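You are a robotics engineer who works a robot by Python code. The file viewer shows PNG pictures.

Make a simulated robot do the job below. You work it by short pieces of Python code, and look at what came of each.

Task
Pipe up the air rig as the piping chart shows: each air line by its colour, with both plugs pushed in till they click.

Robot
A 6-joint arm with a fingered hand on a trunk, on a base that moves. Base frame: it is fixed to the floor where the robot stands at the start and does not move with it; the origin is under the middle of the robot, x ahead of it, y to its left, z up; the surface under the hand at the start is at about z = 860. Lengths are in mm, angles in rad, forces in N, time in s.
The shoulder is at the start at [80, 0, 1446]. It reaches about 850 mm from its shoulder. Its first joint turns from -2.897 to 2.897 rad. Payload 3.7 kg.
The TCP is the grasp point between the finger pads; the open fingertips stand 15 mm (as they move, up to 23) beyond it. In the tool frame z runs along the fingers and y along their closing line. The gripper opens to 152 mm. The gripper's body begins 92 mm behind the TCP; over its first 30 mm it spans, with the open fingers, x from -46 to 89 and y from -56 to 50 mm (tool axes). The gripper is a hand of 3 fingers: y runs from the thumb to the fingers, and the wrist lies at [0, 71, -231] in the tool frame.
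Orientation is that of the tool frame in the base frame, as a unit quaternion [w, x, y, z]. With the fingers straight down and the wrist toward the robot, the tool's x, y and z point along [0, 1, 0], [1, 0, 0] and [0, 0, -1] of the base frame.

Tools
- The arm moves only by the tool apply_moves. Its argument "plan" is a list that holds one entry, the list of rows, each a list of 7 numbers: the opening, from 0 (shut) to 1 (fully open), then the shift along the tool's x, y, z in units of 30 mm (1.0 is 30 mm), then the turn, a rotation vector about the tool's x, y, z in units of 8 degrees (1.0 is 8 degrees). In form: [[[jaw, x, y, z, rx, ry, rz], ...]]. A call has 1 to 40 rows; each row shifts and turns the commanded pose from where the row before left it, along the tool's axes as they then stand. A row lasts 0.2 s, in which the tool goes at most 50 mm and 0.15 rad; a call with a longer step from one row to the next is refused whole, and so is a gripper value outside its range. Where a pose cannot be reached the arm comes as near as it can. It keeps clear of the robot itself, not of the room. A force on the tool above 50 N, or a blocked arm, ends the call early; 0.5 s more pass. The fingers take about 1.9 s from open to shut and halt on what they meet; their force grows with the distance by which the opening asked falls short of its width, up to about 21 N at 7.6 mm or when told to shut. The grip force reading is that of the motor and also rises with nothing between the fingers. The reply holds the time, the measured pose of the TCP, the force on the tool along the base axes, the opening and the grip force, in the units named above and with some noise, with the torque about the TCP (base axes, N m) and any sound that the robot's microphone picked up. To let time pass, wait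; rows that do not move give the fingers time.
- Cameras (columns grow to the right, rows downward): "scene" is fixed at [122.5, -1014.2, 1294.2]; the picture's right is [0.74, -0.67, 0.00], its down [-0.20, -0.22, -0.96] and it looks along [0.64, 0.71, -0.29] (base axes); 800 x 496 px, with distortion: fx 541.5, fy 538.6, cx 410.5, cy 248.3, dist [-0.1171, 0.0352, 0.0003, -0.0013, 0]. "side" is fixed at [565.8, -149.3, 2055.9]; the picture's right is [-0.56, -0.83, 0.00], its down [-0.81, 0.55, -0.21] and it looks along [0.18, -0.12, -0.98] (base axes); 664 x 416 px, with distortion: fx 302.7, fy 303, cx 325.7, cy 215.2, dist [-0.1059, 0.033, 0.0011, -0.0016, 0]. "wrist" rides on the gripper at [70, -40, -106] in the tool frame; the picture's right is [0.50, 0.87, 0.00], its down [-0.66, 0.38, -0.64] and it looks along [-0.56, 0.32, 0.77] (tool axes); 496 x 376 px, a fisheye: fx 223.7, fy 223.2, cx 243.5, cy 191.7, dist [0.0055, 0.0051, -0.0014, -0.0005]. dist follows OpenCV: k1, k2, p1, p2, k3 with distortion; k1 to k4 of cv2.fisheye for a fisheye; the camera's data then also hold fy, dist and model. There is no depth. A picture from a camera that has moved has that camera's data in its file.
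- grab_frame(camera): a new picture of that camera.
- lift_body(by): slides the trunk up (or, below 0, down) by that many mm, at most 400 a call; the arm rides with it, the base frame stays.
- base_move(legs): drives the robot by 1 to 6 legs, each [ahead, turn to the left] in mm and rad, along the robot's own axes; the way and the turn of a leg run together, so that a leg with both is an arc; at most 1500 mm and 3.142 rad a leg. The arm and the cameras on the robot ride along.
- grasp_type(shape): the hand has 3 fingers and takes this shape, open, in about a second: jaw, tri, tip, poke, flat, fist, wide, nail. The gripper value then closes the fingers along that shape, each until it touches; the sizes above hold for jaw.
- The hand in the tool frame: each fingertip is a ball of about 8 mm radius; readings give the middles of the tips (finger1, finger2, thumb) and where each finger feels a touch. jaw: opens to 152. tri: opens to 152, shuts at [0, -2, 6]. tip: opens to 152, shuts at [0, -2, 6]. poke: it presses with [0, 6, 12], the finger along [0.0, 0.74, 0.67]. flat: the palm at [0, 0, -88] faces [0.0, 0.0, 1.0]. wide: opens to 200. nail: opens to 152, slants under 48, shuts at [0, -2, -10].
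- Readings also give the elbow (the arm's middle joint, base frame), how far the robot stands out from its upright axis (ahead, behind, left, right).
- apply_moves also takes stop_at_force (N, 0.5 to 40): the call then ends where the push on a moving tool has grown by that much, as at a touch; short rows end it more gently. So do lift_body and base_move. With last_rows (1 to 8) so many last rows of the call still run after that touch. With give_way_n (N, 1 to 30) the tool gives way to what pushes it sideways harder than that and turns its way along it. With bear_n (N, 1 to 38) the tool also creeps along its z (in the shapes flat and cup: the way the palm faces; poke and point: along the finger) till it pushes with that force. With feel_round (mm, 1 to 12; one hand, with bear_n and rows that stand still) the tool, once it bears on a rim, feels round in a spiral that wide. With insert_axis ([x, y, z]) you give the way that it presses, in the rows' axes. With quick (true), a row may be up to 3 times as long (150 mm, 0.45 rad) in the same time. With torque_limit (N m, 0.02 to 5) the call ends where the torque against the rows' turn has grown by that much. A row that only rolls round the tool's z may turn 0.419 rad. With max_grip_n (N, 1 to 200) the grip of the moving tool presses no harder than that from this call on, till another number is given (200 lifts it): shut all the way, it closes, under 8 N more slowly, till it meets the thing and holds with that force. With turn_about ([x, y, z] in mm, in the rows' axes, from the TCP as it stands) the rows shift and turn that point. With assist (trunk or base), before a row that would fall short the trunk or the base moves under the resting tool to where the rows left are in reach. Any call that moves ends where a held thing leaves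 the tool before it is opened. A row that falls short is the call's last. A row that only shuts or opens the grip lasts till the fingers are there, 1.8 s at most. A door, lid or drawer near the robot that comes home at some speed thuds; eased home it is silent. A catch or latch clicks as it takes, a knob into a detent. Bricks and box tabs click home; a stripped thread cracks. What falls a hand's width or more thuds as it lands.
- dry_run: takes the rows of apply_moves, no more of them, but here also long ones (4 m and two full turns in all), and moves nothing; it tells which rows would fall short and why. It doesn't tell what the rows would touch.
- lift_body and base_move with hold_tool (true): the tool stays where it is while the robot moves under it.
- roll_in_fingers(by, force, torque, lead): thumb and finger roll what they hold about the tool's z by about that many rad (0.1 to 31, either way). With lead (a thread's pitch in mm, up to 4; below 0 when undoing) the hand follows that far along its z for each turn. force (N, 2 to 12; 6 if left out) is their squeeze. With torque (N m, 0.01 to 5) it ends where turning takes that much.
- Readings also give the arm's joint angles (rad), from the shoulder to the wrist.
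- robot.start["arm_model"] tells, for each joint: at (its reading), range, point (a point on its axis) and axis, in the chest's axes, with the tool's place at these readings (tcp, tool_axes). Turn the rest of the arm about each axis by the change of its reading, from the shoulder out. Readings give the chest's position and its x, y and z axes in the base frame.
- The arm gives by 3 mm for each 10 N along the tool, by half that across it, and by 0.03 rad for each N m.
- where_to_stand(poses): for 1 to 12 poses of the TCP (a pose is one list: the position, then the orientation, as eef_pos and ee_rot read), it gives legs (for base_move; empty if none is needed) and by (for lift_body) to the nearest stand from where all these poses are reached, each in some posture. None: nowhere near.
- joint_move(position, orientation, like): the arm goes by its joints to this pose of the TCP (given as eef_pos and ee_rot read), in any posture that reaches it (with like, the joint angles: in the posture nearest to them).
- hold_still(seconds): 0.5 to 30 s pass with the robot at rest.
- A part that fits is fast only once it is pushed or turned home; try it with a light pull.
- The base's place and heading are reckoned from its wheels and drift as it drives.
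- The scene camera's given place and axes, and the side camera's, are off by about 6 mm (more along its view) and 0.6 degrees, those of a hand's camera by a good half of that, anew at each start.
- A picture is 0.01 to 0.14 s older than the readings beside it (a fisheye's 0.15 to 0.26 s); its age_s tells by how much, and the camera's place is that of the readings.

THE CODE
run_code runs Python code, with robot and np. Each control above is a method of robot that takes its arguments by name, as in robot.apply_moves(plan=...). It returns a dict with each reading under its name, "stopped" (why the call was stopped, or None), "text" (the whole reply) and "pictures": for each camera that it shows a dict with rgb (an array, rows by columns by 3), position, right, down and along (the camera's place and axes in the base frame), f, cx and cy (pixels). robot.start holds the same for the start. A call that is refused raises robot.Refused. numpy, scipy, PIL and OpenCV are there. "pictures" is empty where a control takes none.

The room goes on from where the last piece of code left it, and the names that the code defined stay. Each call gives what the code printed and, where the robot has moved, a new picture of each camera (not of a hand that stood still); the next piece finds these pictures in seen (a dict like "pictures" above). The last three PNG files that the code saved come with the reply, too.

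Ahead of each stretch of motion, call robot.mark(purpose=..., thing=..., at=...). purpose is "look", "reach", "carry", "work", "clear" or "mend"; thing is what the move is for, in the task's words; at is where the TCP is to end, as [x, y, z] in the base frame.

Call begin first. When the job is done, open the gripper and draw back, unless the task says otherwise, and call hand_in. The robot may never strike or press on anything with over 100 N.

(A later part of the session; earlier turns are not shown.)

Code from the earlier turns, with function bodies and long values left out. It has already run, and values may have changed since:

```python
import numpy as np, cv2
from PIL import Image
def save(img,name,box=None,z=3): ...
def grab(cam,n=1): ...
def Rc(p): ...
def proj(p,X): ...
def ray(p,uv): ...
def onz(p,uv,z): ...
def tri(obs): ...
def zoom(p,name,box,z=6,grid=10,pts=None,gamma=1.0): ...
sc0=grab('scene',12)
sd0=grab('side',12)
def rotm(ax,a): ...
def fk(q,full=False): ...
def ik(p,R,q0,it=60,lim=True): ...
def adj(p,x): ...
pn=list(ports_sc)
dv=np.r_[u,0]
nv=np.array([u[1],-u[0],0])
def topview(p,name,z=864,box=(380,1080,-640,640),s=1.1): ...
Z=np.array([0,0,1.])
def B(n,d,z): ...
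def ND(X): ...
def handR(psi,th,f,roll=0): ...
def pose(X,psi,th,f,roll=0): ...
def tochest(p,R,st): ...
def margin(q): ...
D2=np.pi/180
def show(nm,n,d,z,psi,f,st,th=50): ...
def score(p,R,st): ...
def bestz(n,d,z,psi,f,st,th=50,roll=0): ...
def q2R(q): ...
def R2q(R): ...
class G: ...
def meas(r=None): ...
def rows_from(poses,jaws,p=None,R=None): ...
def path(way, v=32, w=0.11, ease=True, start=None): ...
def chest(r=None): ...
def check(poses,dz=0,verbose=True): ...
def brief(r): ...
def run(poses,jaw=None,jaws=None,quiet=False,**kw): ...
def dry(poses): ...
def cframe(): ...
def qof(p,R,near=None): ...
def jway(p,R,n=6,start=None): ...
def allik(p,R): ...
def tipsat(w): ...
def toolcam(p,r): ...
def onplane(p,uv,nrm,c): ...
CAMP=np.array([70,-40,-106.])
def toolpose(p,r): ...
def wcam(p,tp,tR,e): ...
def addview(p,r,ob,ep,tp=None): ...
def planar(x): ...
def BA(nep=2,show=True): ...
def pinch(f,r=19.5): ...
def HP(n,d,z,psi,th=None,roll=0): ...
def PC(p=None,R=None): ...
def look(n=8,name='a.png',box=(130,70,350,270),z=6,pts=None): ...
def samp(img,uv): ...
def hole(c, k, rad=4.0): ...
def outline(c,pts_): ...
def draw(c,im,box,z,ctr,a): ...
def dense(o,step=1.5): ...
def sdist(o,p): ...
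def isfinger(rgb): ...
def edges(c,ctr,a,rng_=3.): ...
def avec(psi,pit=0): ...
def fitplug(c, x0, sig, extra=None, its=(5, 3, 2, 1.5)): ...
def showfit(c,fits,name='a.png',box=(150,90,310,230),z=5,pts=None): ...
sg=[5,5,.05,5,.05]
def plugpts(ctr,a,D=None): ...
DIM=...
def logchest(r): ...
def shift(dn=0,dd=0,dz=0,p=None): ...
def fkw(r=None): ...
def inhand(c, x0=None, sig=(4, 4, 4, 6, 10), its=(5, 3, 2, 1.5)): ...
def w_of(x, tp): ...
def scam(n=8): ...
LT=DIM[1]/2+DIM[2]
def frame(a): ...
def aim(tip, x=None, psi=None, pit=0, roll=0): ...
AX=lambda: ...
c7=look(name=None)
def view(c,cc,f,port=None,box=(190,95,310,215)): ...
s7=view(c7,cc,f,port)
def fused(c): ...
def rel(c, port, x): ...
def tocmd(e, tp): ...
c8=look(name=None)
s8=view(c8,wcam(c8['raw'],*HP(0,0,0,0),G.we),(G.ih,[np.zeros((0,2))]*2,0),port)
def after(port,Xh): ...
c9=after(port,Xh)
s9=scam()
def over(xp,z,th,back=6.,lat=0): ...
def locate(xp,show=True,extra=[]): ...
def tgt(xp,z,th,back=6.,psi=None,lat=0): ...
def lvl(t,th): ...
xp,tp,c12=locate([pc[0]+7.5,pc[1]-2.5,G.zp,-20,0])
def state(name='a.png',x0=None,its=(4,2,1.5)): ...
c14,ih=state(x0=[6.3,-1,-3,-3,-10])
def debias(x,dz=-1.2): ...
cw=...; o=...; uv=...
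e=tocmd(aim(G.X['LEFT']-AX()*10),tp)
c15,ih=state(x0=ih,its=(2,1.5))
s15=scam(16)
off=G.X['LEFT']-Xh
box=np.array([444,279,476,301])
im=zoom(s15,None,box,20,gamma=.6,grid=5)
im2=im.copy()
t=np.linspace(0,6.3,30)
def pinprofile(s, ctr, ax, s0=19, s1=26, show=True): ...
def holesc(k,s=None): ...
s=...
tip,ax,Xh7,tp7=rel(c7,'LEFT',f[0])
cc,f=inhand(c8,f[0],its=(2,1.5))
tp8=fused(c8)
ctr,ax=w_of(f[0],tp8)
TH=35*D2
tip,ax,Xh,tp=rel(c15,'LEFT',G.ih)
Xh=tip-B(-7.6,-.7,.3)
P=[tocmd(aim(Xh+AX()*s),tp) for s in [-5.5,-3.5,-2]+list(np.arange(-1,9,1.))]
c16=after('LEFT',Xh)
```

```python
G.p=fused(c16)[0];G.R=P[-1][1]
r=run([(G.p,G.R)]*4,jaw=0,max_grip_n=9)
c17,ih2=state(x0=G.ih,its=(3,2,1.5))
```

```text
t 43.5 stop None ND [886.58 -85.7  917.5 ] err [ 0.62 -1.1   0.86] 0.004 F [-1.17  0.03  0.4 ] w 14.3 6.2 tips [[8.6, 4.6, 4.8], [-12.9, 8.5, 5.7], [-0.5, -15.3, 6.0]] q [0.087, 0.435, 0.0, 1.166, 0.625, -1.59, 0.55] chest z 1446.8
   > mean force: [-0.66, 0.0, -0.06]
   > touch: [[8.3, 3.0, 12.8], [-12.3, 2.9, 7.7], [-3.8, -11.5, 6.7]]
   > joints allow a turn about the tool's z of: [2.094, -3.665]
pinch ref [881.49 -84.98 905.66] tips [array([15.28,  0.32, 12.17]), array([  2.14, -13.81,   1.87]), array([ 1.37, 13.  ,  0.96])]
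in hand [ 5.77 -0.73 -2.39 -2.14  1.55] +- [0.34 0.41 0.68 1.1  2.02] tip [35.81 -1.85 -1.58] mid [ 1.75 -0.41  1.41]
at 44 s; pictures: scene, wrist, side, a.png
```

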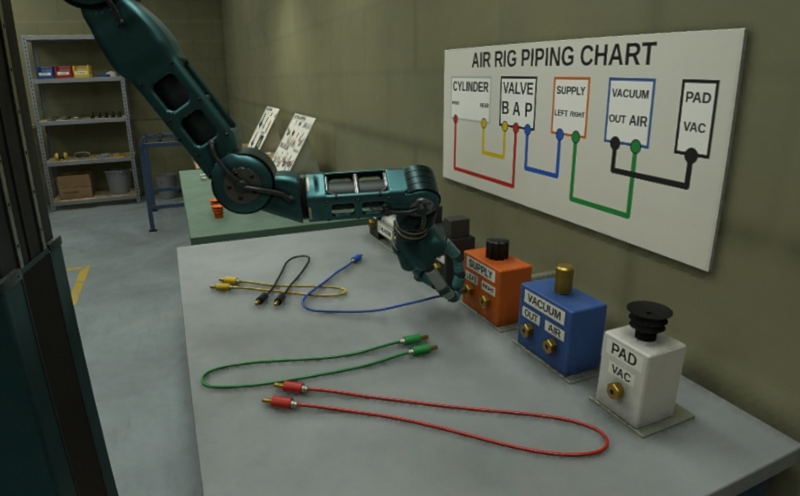

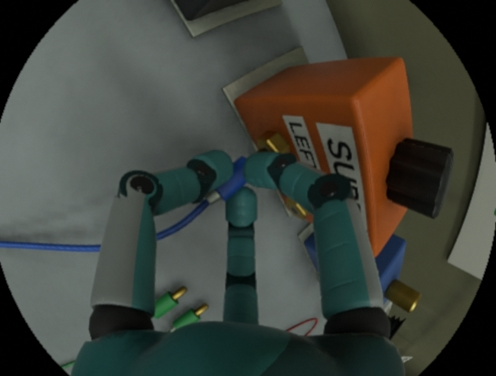

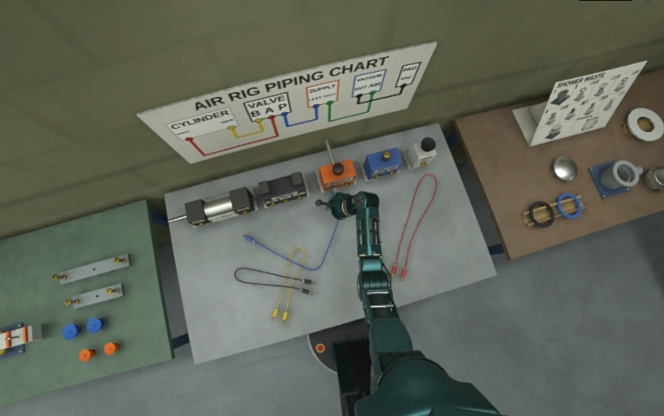

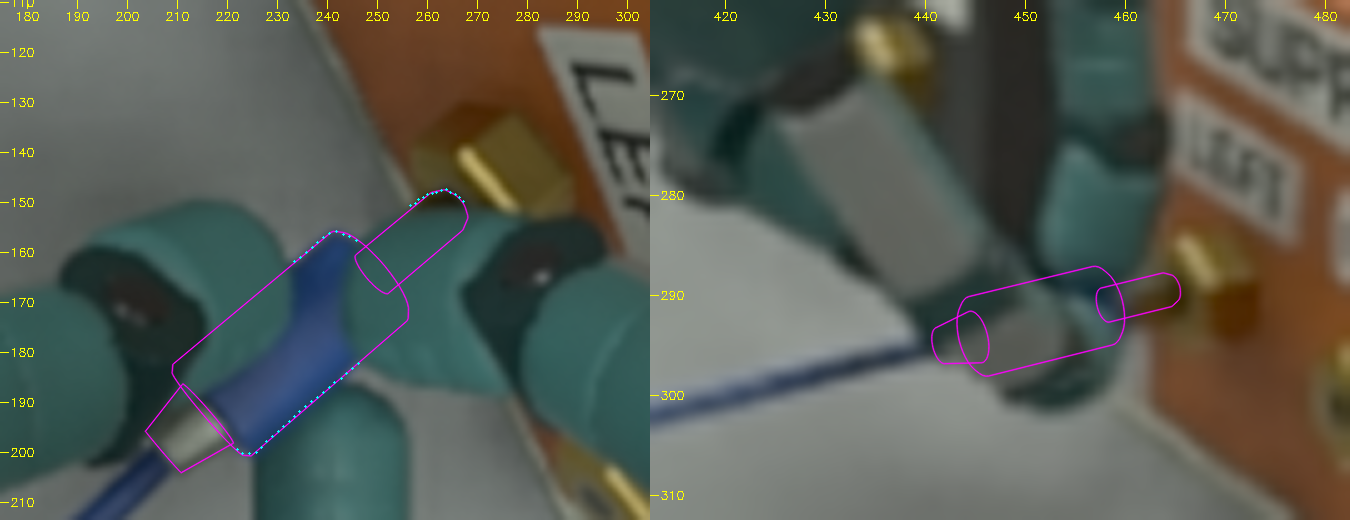

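```python
P=[(G.p,G.R)]*3+[(G.p+AX()*s,G.R) for s in np.arange(1,10.1,1)]
f0=ND(fkw()[0])
r=run(P,jaw=0,max_grip_n=14,stop_at_force=6)
print('moved',ND(fkw()[0])-f0,'torque',ND(np.array(r['wrist_torque'])))
c18,ih2=state(x0=ih2,its=(3,2,1.5))
```

```text
t 45.5 stop stopped in row 8: the held thing left the tool; the commanded pose is now the measured one ND [889.65 -86.69 916.5 ] err [-6.32 -2.16 -0.14] 0.004 F [-0.47 -0.16 -0.8 ] w 3.6 0.1 tips [[8.0, 3.5, 6.4], [-9.1, 5.5, 6.4], [0.2, -10.1, 5.1]] q [0.086, 0.45, 0.0, 1.14, 0.625, -1.58, 0.543] chest z 1446.8
   > joints allow a turn about the tool's z of: [2.094, -3.665]
   > stopped in row 8: the held thing left the tool; the commanded pose is now the measured one
moved [ 4.27 -0.47 -0.11] torque [0.   0.   0.01]
pinch ref [885.5  -85.27 905.09] tips [array([15.32,  0.97, 10.24]), array([ 4.01, -9.31,  2.32]), array([3.48, 8.85, 3.53])]
in hand [ 5.36 -0.41  0.06 -2.51  0.01] +- [0.57 0.47 2.1  1.71 5.17] tip [35.4  -1.72  0.07] mid [ 3.74 -0.23  2.93]
at 46 s; pictures: scene, wrist, side, a.png
```

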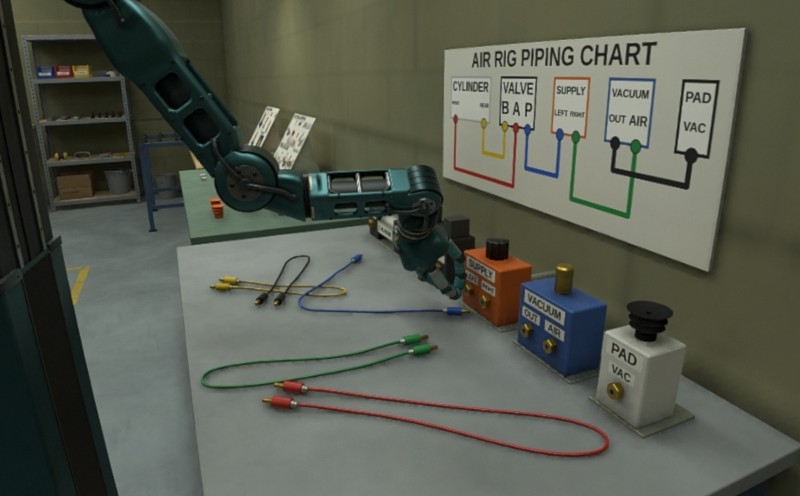

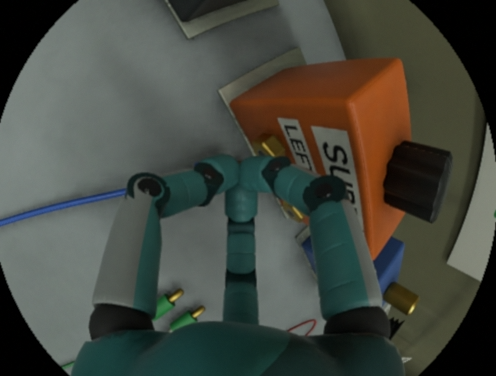

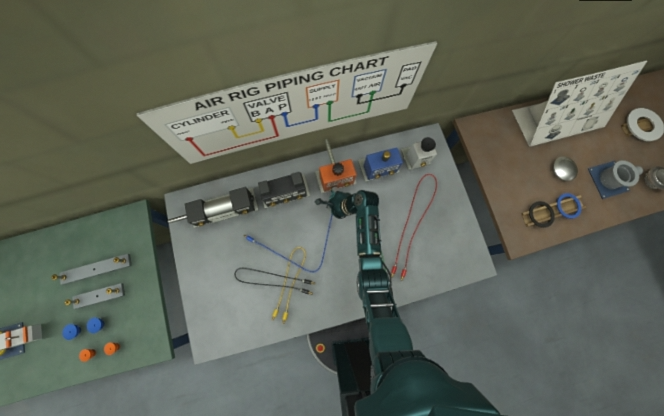

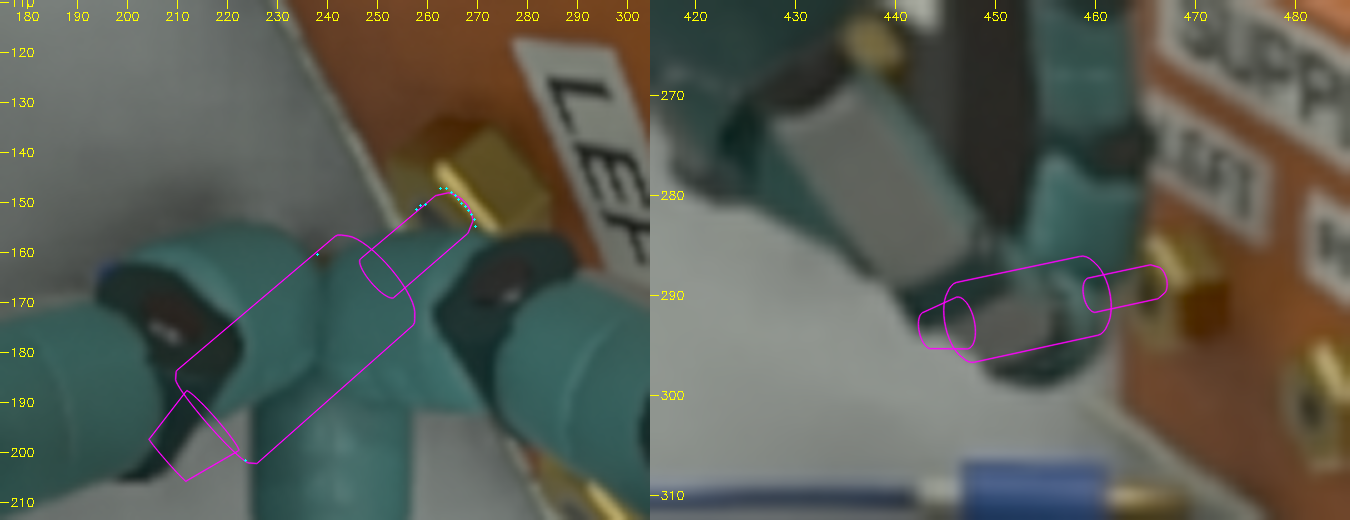

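```python
s18=scam();x=ND(onz(s18,(453.8,310.1),G.zp));fs=fitplug(s18,[*x,-33,0],[6,6,.05,6,.05],its=(2,1.5));print(fs[0])
xp=fs[0]+[2,0,0,0,0]
G.p,G.R=fused(c18)
P=path([shift(-20,2,2),HP(822,-62,916,-25)],v=22);check(P)
robot.mark(purpose='mend',thing='blue air line plug',at=list(map(float,P[-1][0])))
r=run(P,jaw=30,max_grip_n=200,quiet=True)
r=robot.grasp_type(shape='nail');G.r=r;G.jaw=1;print(r['text'])
P=path([HP(850,-70,893,-30)],v=8,w=.06);P=[(G.p,G.R)]*6+P
r=run(P,jaw=22)
print([lvl(t,35) for t in G.r['fingertips']])
c19=look(name=None);s=scam();u=proj(G.SC,PC())[0].astype(int)
Image.fromarray(np.hstack([zoom(c19,None,(150,110,330,260),4,gamma=.7),zoom(s,None,(u[0]-45,u[1]-52,u[0]+35,u[1]+23),8,gamma=.7)])).save('a.png')
```

```text
[890.58 -90.15 866.93 -32.69   0.  ]
rows 9 min margin 0.39 min elbow z 1115.0 max dq 0.12 end [  -0.08    0.15    1.63    0.48   -1.38    1.24    0.62 1114.71]
t: 48.6
eef_pos: [762.5, -322.0, 926.4]
ee_rot: [0.182, 0.947, -0.11, 0.241]
force: [0.5, -1.1, 1.2]
wrist_torque: [0.01, 0.02, -0.04]
grip_width: 141.9
grip_force: 0.0
shape: nail
fingertips: [[71.7, 41.4, 5.9], [-71.0, 40.7, 5.6], [-0.5, -82.7, 7.4]]
joint angles: [-0.077, 0.15, 0.0, 1.637, 0.48, -1.388, 1.23]
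elbow: [404.4, -197.2, 1114.4]
trunk travel left (down, up): [-806.0, 34.0]
robot x, y, heading: [253.0, -123.9, -0.465]
stands out: [627.0, 268.0, 304.0, 304.0]
chest position: [252.0, -126.6, 1446.8]
chest axes: [[0.8933, -0.4494, 0.0], [0.4494, 0.8933, 0.0], [0.0, 0.0, 1.0]]
t 54.4 stop None ND [853.13 -73.06 904.3 ] err [-0.81 -0.79  0.79] 0.005 F [0.95 0.31 0.1 ] w 21.3 0.2 tips [[16.5, 9.8, -9.5], [-16.2, 8.1, -9.9], [-0.3, -18.8, -10.4]] q [-0.089, 0.23, 0.0, 1.442, 0.459, -1.239, 1.269] chest z 1446.8
   > joints allow a turn about the tool's z of: [1.047, -4.712]
[array([14.82, -0.24, 29.3 ]), array([ -9.31, -15.11,  12.89]), array([-9.33, 16.13, 13.49])]
at 54 s; pictures: scene, wrist, side, a.png
```

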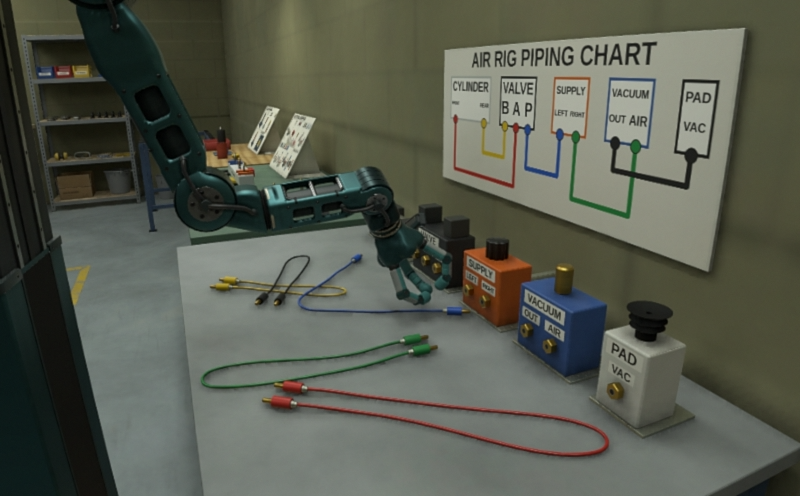

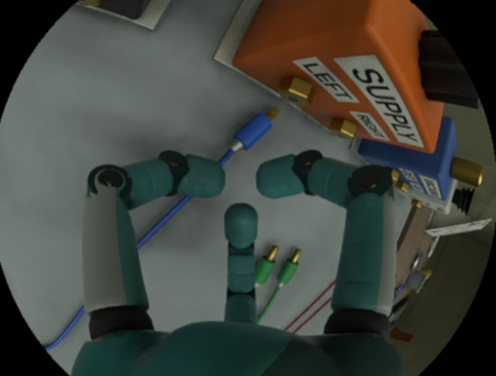

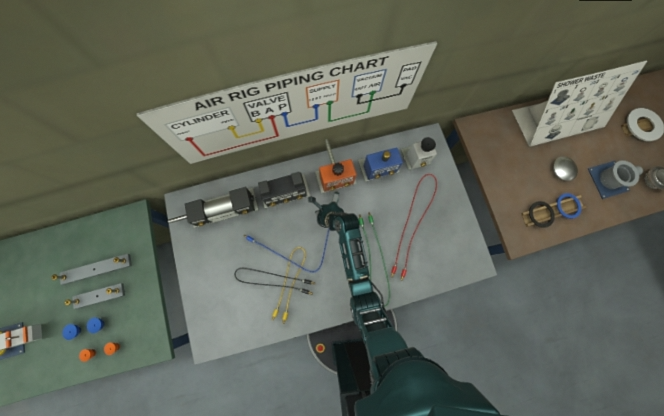

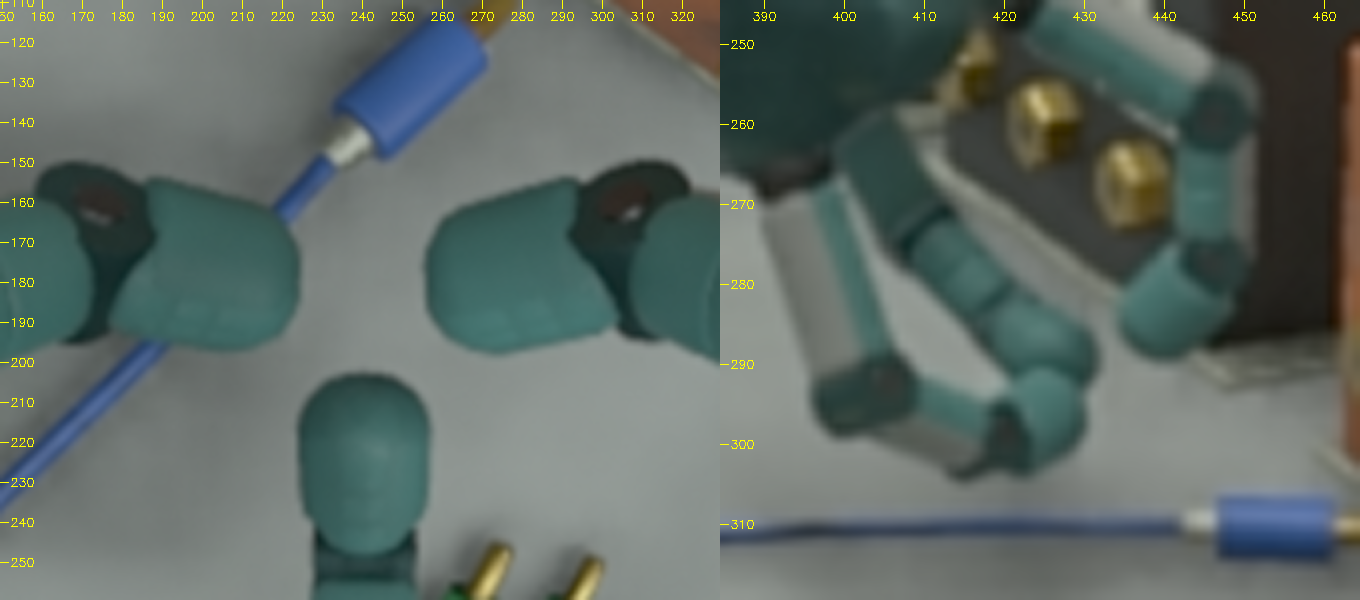

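```python
cw=wcam(c19['raw'],*fused(c19),G.we);f=fitplug(cw,xp,sg);xp=f[0];print(xp)
P=path([HP(828,-58,914,-30)],v=22)
r=run(P,jaw=40,quiet=True)
r=robot.grasp_type(shape='jaw');G.r=r;G.jaw=1
TH=38*D2
P=[(G.p,G.R)]*4+path([tgt(xp,900,38,36),tgt(xp,877,38,21.5)],v=12,w=.06);check(P)
r=run(P,jaw=26)
xp,tp,c20=locate(xp)
```

```text
[891.83 -89.57 866.93 -28.26   0.  ]
rows 12 min margin 0.69 min elbow z 1116.0 max dq 0.07 end [  -0.07    0.28    1.28    0.48   -1.12    1.15    0.88 1128.67]
t 61.2 stop None ND [876.5  -82.61 888.1 ] err [ 0.1  -1.33  0.37] 0.002 F [ 0.63  0.31 -1.  ] w 25.6 0.0 tips [[18.2, 10.7, 6.0], [-18.3, 9.8, 5.5], [0.3, -20.7, 5.7]] q [-0.072, 0.278, 0.0, 1.29, 0.482, -1.126, 1.154] chest z 1446.8
   > joints allow a turn about the tool's z of: [1.047, -4.712]
plug [892.15 -89.11 866.93 -28.44  -0.  ] inliers 80 from pinch: ahead 21.6 left 1.4 up -10.1
at 61 s; pictures: scene, wrist, side, a.png
```

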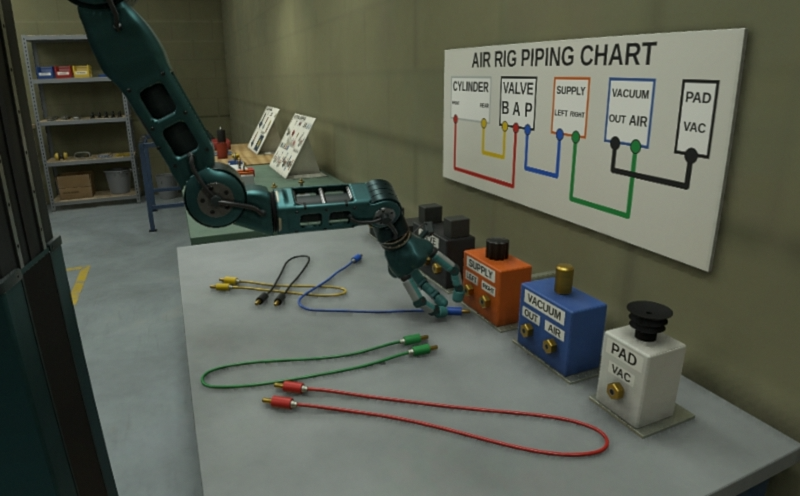

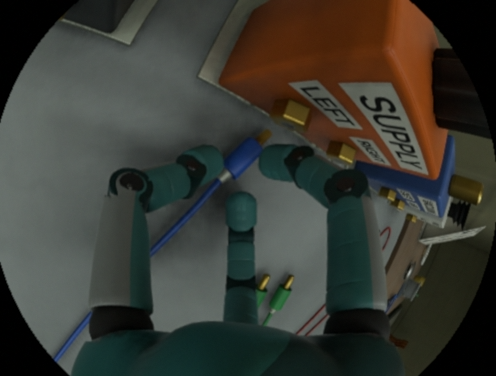

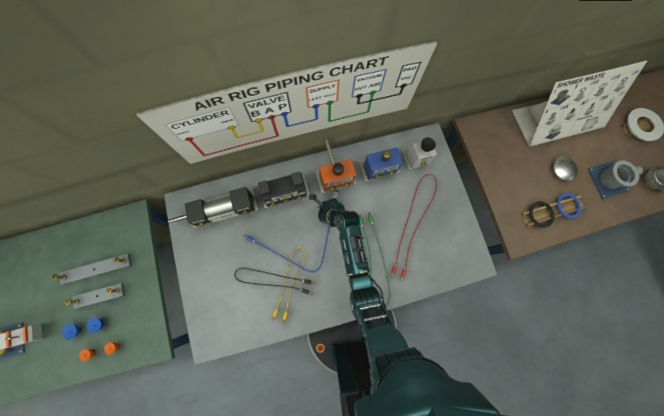

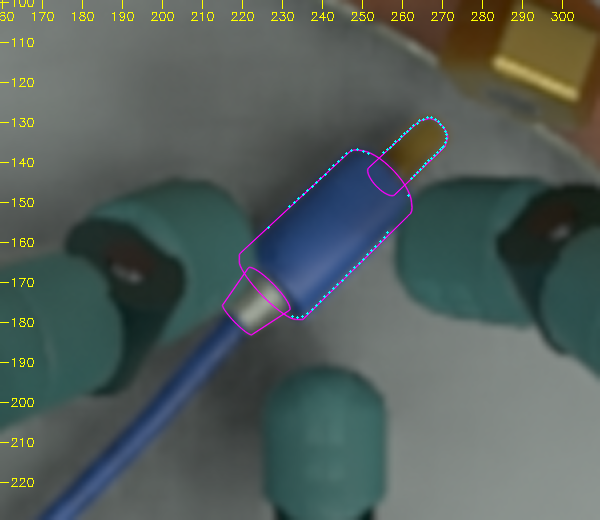

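```python
E=[tocmd(tgt(xp,z,38,b),tp) for z,b in((874,22.5),(871,22.6),(869.3,22.6),(868.6,22.5))]
r=run(E,jaws=[20/152,14/152,14/152,14/152],quiet=True);print(r['force'],r['grip_width'],r['grip_force'],[l for l in r['text'].split('\n') if 'touch' in l])
E=[shift(0,0,-.5),shift(0,0,-1),shift(0,0,-1),shift(0,0,-1)]
r=run(E,jaw=0,max_grip_n=5)
def touches(r=None):
    r=r or G.r
    for l in r['text'].split('\n'):
        if l.startswith('touch'):return [None if t is None else lvl(t,TH/D2) for t in eval(l[6:].replace('[-,','[None,').replace(' -,',' None,').replace(' -]',' None]'))]
print('touch',touches())
c21,ih=state(x0=[22.5,0,-.7,0,0])
```

```text
[-0.2, 1.1, 3.3] 14.9 4.9 ['touch: [[7.9, 4.2, 13.1], [-6.8, 3.6, 11.0], [-3.3, -7.4, 8.6]]']
t 63.4 stop None ND [874.77 -81.5  880.2 ] err [-1.5  -1.89  1.92] 0.006 F [-1.68 -1.29  3.9 ] w 14.1 4.7 tips [[10.4, 6.0, 4.4], [-9.1, 6.2, 4.1], [0.6, -10.5, 3.9]] q [-0.079, 0.281, 0.0, 1.253, 0.487, -1.091, 1.141] chest z 1445.8
   > mean force: [-1.37, -0.28, 3.5]
   > touch: [[7.0, 4.9, 13.3], [-7.1, 2.8, 10.6], [-4.5, -5.9, 7.6]]
   > joints allow a turn about the tool's z of: [1.047, -4.712]
touch [array([18.88, -0.74,  5.49]), array([ 6.77, -5.97, -0.55]), array([3.27, 2.86, 0.53])]
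pinch ref [872.35 -78.03 869.23] tips [array([16.16,  0.  , 14.66]), array([ 2.75, -9.92,  4.56]), array([2.66, 9.39, 4.75])]
in hand [23.25 -0.31 -1.97 -0.22 -0.54] +- [0.74 0.51 1.12 0.84 1.34] tip [53.31 -0.42 -2.25] mid [ 2.7  -0.26  4.65]
at 63 s; pictures: scene, wrist, side, a.png
```

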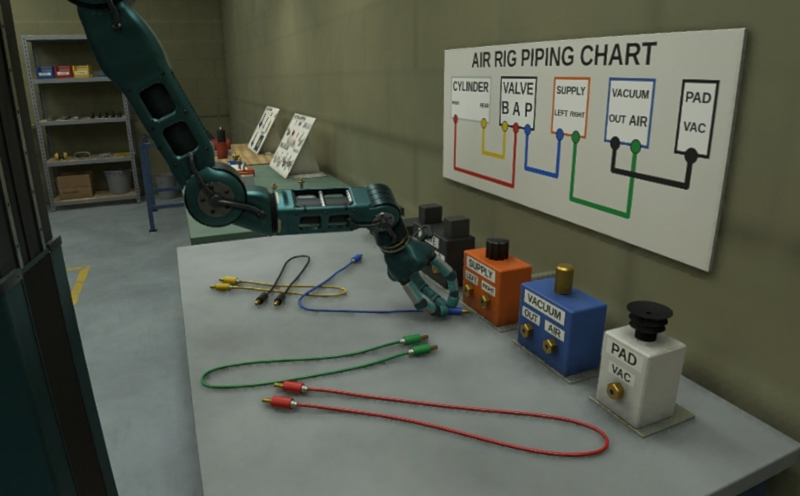

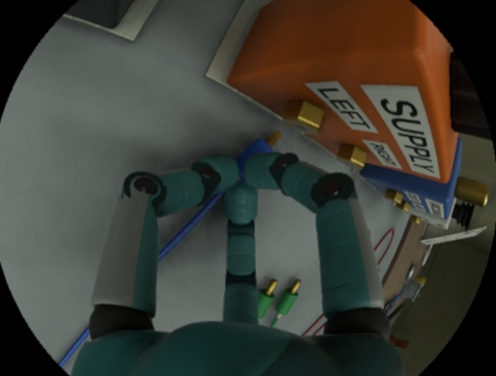

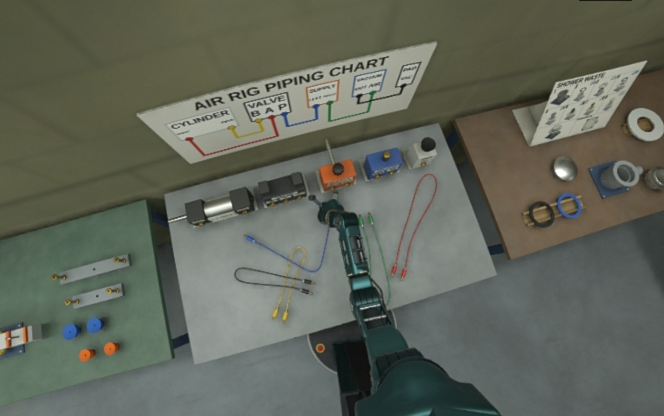

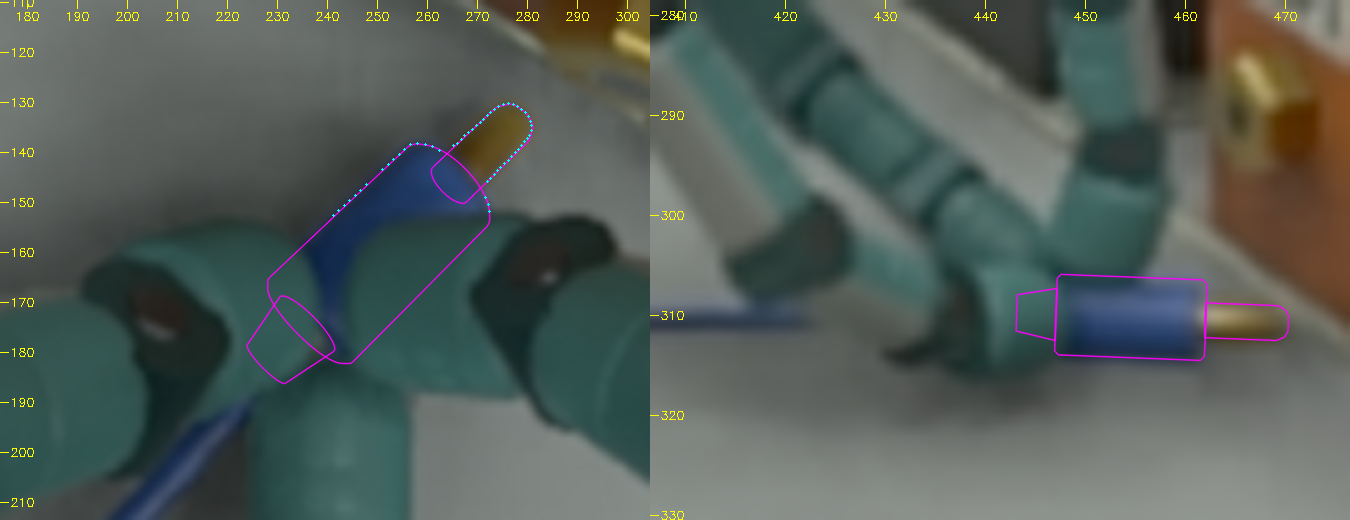

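```python
PS=G.psi;nu=avec(PS);du=np.cross(Z,nu);O=G.X['LEFT'].copy();O[2]=0
def UB(a,b,z): return O+nu*a+du*b+Z*z      # a: behind the port faces, b: left of LEFT
def UC(X): return np.array([(X-O)@nu,(X-O)@du,X[2]])
print({k:UC(G.X[k]).round(1).tolist() for k in pn})
def wv(c): 
    w=wcam(c['raw'],*fused(c),G.we);return w
Sc=dict(G.SC,rgbf=sc0['rgbf']);Sd=dict(G.SD,rgbf=sd0['rgbf'])
for nm,uv in dict(supL=(463,250),supR=(499,270),valL=(412.5,221.5),valR=(446.5,239.5),vacL=(520.5,283.5),vacR=(571.5,312),padL=(604,331),padR=(649,356),c1L=(368.7,205.5),c1R=(377.5,210.5),c2L=(393.3,219.5),c2R=(404,225.5)).items():
    print(nm,[UC(onplane(Sc,uv,nu,O@nu+a)).round(1) for a in(10,12)])
def boxlines(im,c,box,z,bx,col=(255,0,255)):
    a0,a1,b0,b1,z0,z1=bx;t=np.linspace(0,1,20)[:,None]
    for p,q in [((a0,b0,z1),(a0,b1,z1)),((a0,b1,z0),(a0,b1,z1)),((a0,b0,z0),(a0,b0,z1)),((a0,b1,z1),(a1,b1,z1)),((a0,b0,z1),(a1,b0,z1)),((a0,b0,z0),(a0,b1,z0)),((a0,b1,z0),(a1,b1,z0))]:
        uv=proj(c,UB(*p)*(1-t)+UB(*q)*t);cv2.polylines(im,[((uv-box[:2]+.5)*z*16).astype(np.int32)],False,col,1,cv2.LINE_AA,4)
sup=[11,91,-94.5,35.5,863.3,979]
ims=[]
for c,box in((c7,(205,15,425,215)),(c19,(220,0,440,200))):
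    w=wv(c);box=np.array(box);im=zoom(w,None,box,3.5,gamma=.7,grid=20);boxlines(im,w,box,3.5,sup);ims.append(im)
Image.fromarray(np.hstack(ims)).save('a.png')
```

```text
{'FRONT': [0.1, 539.5, 904.2], 'REAR': [-0.0, 359.9, 904.1], 'B': [0.0, 244.4, 904.1], 'A': [0.1, 189.5, 904.2], 'P': [0.1, 134.6, 904.2], 'LEFT': [0.0, 0.0, 904.2], 'RIGHT': [0.0, -58.7, 904.1], 'OUT': [0.1, -188.7, 904.1], 'AIR': [0.1, -249.0, 904.1], 'VAC': [0.1, -389.5, 904.1]}
supL [array([ 10. ,  32.7, 973.9]), array([ 12. ,  36.1, 972.6])]
supR [array([ 10. , -94.4, 975.1]), array([ 12. , -91.4, 973.8])]
valL [array([ 10. , 270. , 972.9]), array([ 12. , 274.4, 971.6])]
valR [array([ 10. , 101.3, 976.1]), array([ 12. , 105.1, 974.8])]
vacL [array([  10. , -159. ,  973.1]), array([  12. , -156.3,  971.8])]
vacR [array([  10. , -286. ,  974.5]), array([  12. , -283.8,  973.2])]
padL [array([  10. , -352.8,  974.1]), array([  12. , -350.9,  972.8])]
padR [array([  10. , -431.7,  975.5]), array([  12. , -430.1,  974.2])]
c1L [array([ 10. , 568.9, 946.4]), array([ 12. , 574.5, 945. ])]
c1R [array([ 10. , 499.2, 947.5]), array([ 12. , 504.5, 946.1])]
c2L [array([ 10. , 387.2, 949.4]), array([ 12. , 392.1, 948. ])]
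c2R [array([ 10. , 319.6, 950.7]), array([ 12. , 324.2, 949.3])]
at 63 s; pictures: a.png
```

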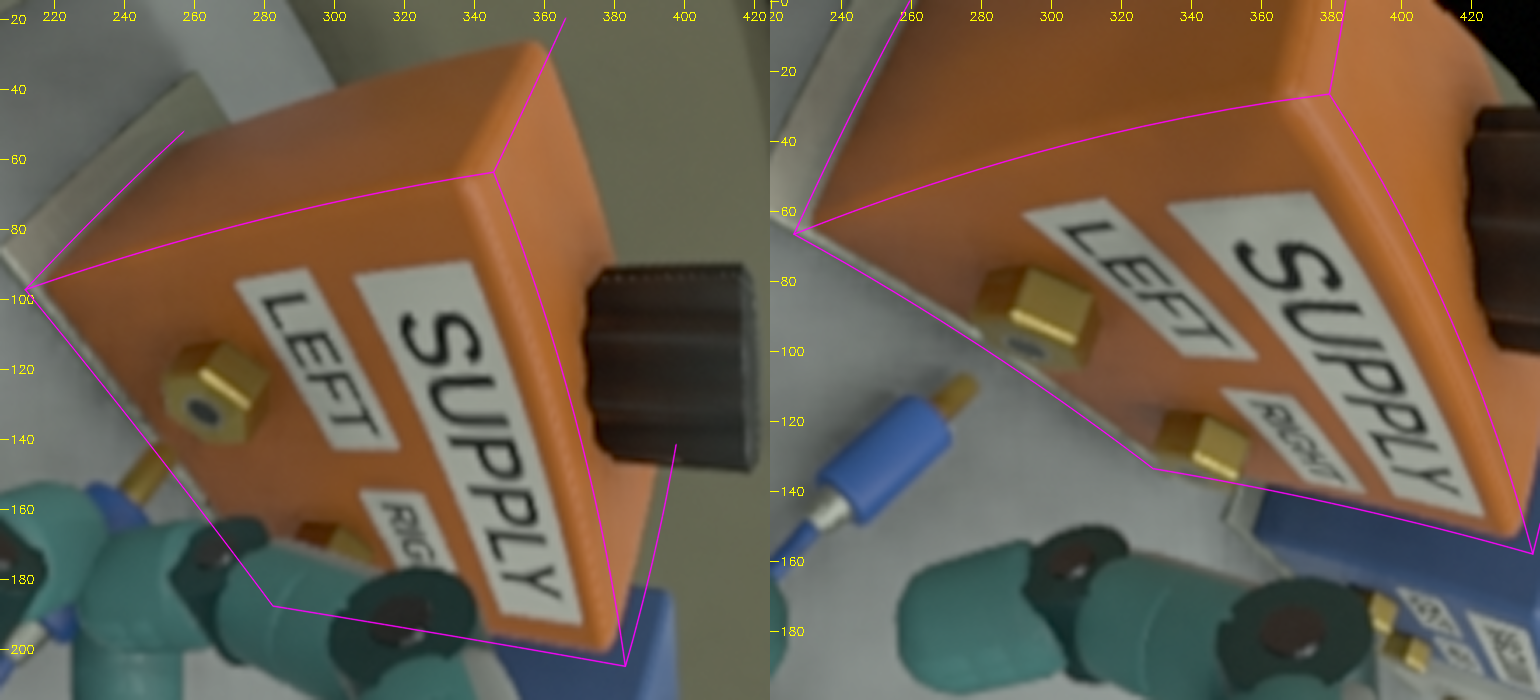

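```python
sup=[12,82,-95,35,862.3,972.3]
ims=[]
for c,box in((c7,(205,15,425,215)),(c21,(220,0,440,200))):
    w=wv(c);box=np.array(box);im=zoom(w,None,box,3.5,gamma=.7,grid=20);boxlines(im,w,box,3.5,sup);ims.append(im)
a=np.hstack(ims);box=np.array((360,195,690,400));im=zoom(Sc,None,box,a.shape[1]/330,gamma=.7,grid=20)
BX=dict(sup=sup,val=[12,82,105,275,862.3,972.3],vac=[12,82,-285,-155,862.3,972.3],pad=[12,82,-430,-350,862.3,972.3],c1=[12,92,505,575,862.3,946],c2=[12,92,325,395,862.3,946])
for bx in BX.values():boxlines(im,Sc,box,a.shape[1]/330,bx)
Image.fromarray(a).save('a.png');Image.fromarray(im).save('b.png')
```

```text
at 63 s; pictures: a.png, b.png
```

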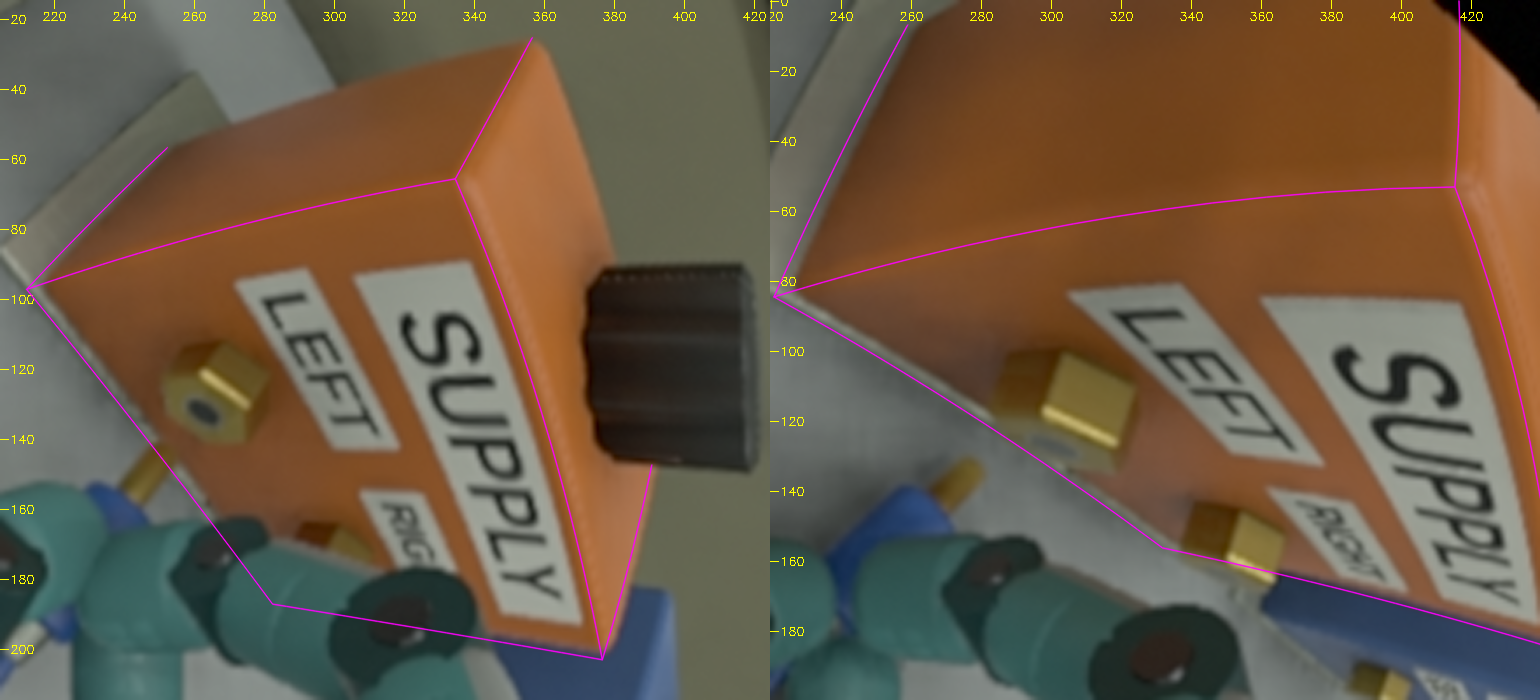

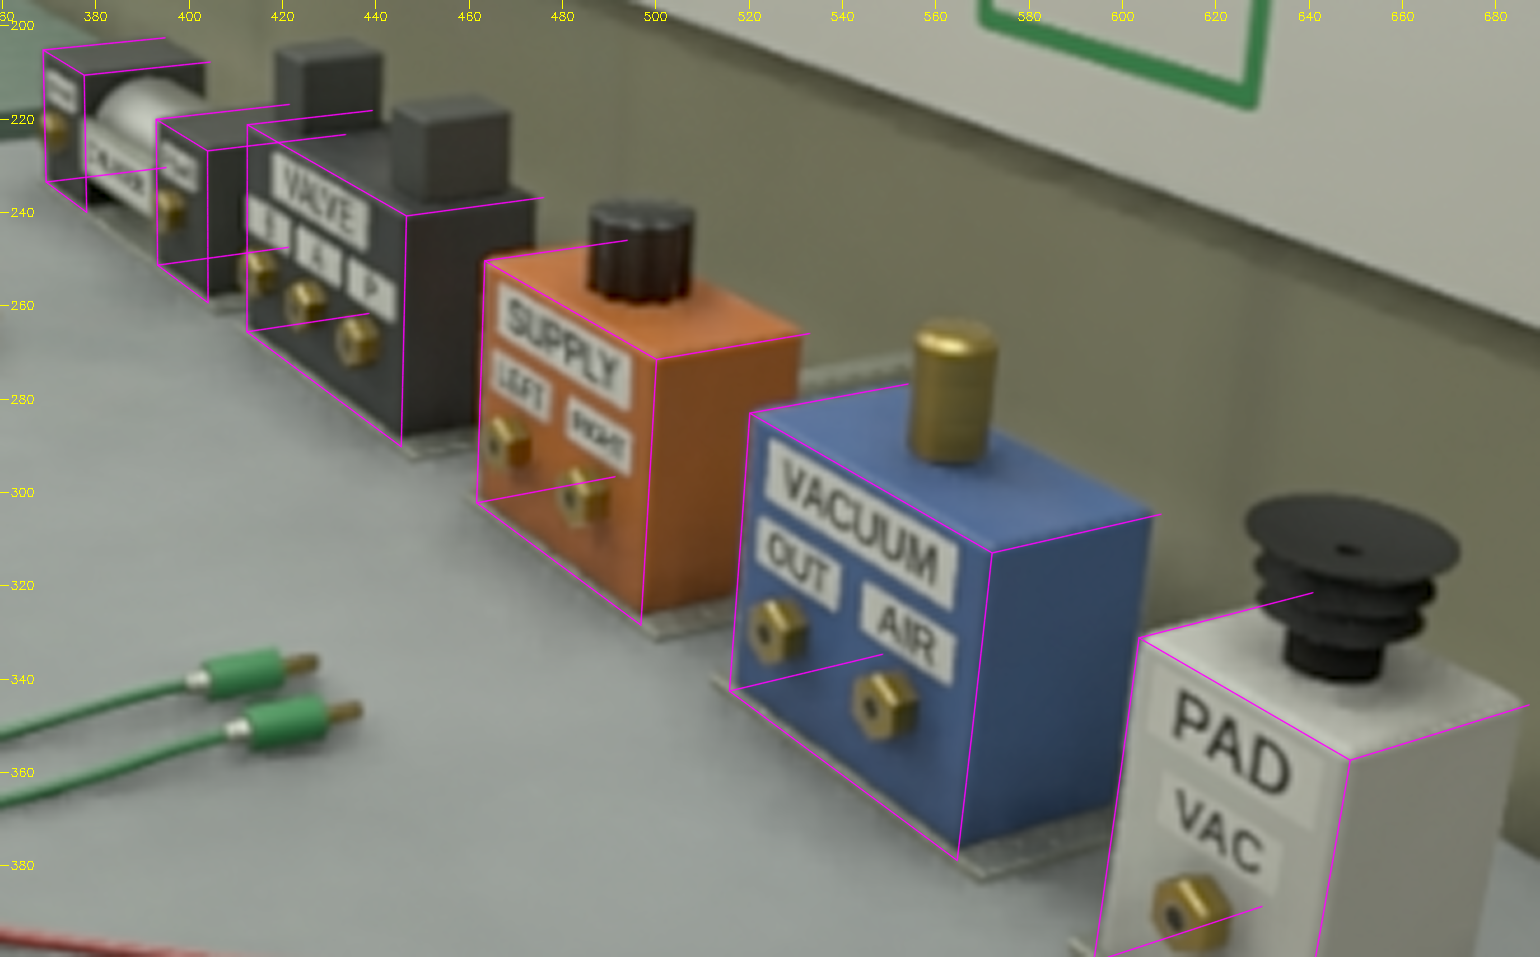

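```python
tp=fused(c21);ctr,ax=w_of(ih,tp);xp=np.r_[ND(ctr)[:2],G.zp,np.degrees(np.arctan2(ax@dv,ax@nv)),0];print(xp)
TH=35*D2
# commanded pose is 2 mm under the true one here (finger 1 presses on the plug)
tq=(tp[0]-Z*1.2,tp[1])
E=[tocmd(tgt(xp,z,35,b),tq) for z,b in((872,23),(873,23),(873,18),(873,12),(872,8),(870.6,7.5),(870.4,7.5))]
r=run(E,jaws=[25/152]*len(E),quiet=True);print(r['force'],touches(),ND(PC(*fkw())))
E=[shift(0,0,-.6),shift(0,0,-1.2),shift(0,0,-1.2),shift(0,0,-1.2)]
r=run(E,jaw=0,max_grip_n=4);print('touch',touches())
c22,ih=state(x0=[7.5,0,-2.3,0,0])
```

```text
[892.65 -89.36 866.93 -28.64   0.  ]
[-3.7, 0.7, 3.8] [array([32.93,  8.15, 37.46]), None, array([  1.03,  16.67, -10.51])] [886.   -87.27 870.77]
t 66.3 stop None ND [889.67 -89.   880.6 ] err [-0.83 -1.36  1.38] 0.006 F [ 0.82 -0.26  2.8 ] w 14.7 3.2 tips [[11.1, 6.1, 4.0], [-14.6, 7.1, 5.8], [-0.5, -16.6, 5.8]] q [-0.051, 0.367, 0.0, 1.147, 0.508, -1.133, 1.129] chest z 1447.1
   > mean force: [0.24, -0.09, 2.42]
   > touch: [[7.6, 3.6, 12.1], [-11.1, 4.0, 6.2], [-4.0, -10.9, 7.2]]
   > joints allow a turn about the tool's z of: [1.222, -4.538]
touch [array([18.35,  0.68,  5.4 ]), array([ 1.87, -9.01,  1.06]), array([ 1.37,  7.44, -0.5 ])]
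pinch ref [885.89 -86.24 869.91] tips [array([17.21,  0.27, 14.49]), array([  0.42, -13.45,   0.54]), array([ 0.72, 14.13,  0.75])]
in hand [ 7.5  -0.32 -1.29 -4.87 -2.75] +- [0.47 0.45 0.71 1.11 1.96] tip [37.42 -2.87 -2.74] mid [0.57 0.34 0.64]
at 66 s; pictures: scene, wrist, side, a.png
```

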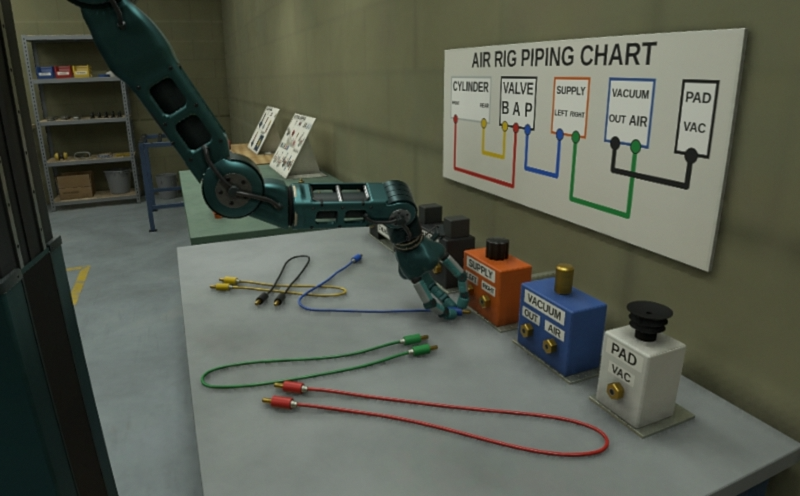

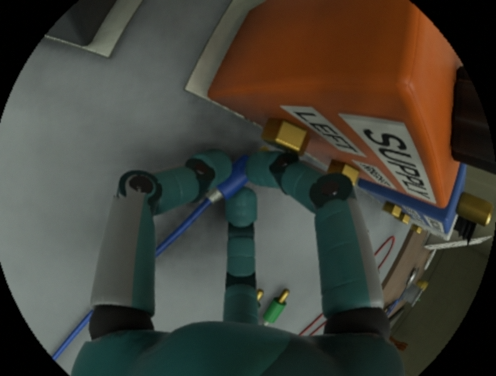

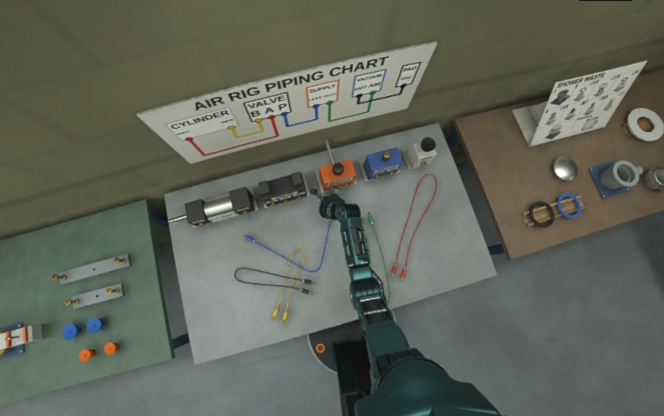

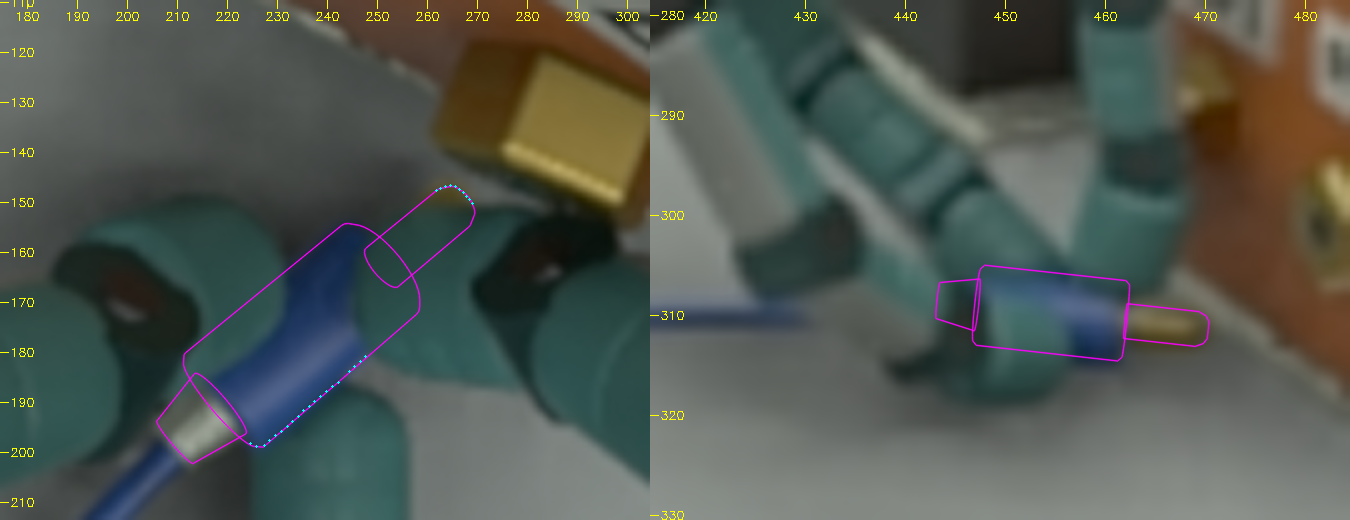

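```python
G.ih=np.array([7.3,-.3,-2.2,-3.5,-1.])
for k in BX:BX[k][4]=864.3;BX[k][5]=974.3 if BX[k][5]>960 else 947
apex=UB(12,35,974.3);psc=-35+PS/D2;ac=avec(psc*D2)
pc0=ND(PC());e=aim(apex+ac*34+Z*(7.6+6),psi=psc)
P=path([HP(pc0[0]-7,pc0[1]+2,pc0[2]+6,-29),HP(pc0[0]-17,pc0[1]+10,pc0[2]+35,-30),HP(880,-45,985,-31),HP(900,-40,1000,-31),e],v=22,w=.08);check(P)
robot.mark(purpose='mend',thing='blue air line plug',at=list(map(float,e[0])))
r=run(P);print('touch',touches())
def cornerview(c,ih,bx,name='a.png'):
    w=wv(c);ctr,ax=w_of(ih,fused(c));box=np.array((170,105,320,235));im=zoom(w,None,box,4,gamma=.7);boxlines(im,w,box,4,bx,(255,255,0));draw(w,im,box,4,ctr,ax)
    s=scam();u=proj(G.SC,PC())[0].astype(int);b=np.array([u[0]-35,u[1]-30,u[0]+35,u[1]+22]);i2=zoom(s,None,b,10,gamma=.7);draw(s,i2,b,10,ctr,ax);boxlines(i2,s,b,10,bx,(255,255,0))
    Image.fromarray(np.hstack([im,i2])).save(name)
c23,ih=state(None,G.ih,(3,2,1.5));cornerview(c23,ih,BX['sup'])
```

```text
rows 11 min margin 0.52 min elbow z 1130.0 max dq 0.12 end [  -0.16    0.48    1.4     0.39   -1.39    1.43    0.62 1160.55]
t 69.0 stop None ND [ 929.2   -52.45 1001.6 ] err [-0.96 -1.1   1.04] 0.003 F [ 0.79  0.16 -0.9 ] w 14.8 3.9 tips [[10.1, 5.7, 4.7], [-14.6, 7.1, 5.8], [-0.5, -16.6, 5.8]] q [-0.154, 0.482, 0.0, 1.412, 0.387, -1.4, 1.436] chest z 1447.1
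   > touch: [[8.5, 3.9, 13.6], [-10.8, 2.2, 7.1], [-3.8, -11.3, 6.7]]
   > joints allow a turn about the tool's z of: [1.222, -4.712]
touch [array([19.97,  0.87,  4.71]), array([ 1.86, -7.31, -0.04]), array([ 1.06,  7.89, -0.11])]
pinch ref [925.66 -50.32 990.92] tips [array([16.74,  0.11, 13.31]), array([  0.42, -13.45,   0.54]), array([ 0.72, 14.13,  0.75])]
in hand [ 6.97  0.19 -1.86 -1.42 -1.58] +- [0.42 0.44 0.72 0.95 1.66] tip [37.01 -0.56 -2.69] mid [0.57 0.34 0.64]
at 69 s; pictures: scene, wrist, side, a.png
```

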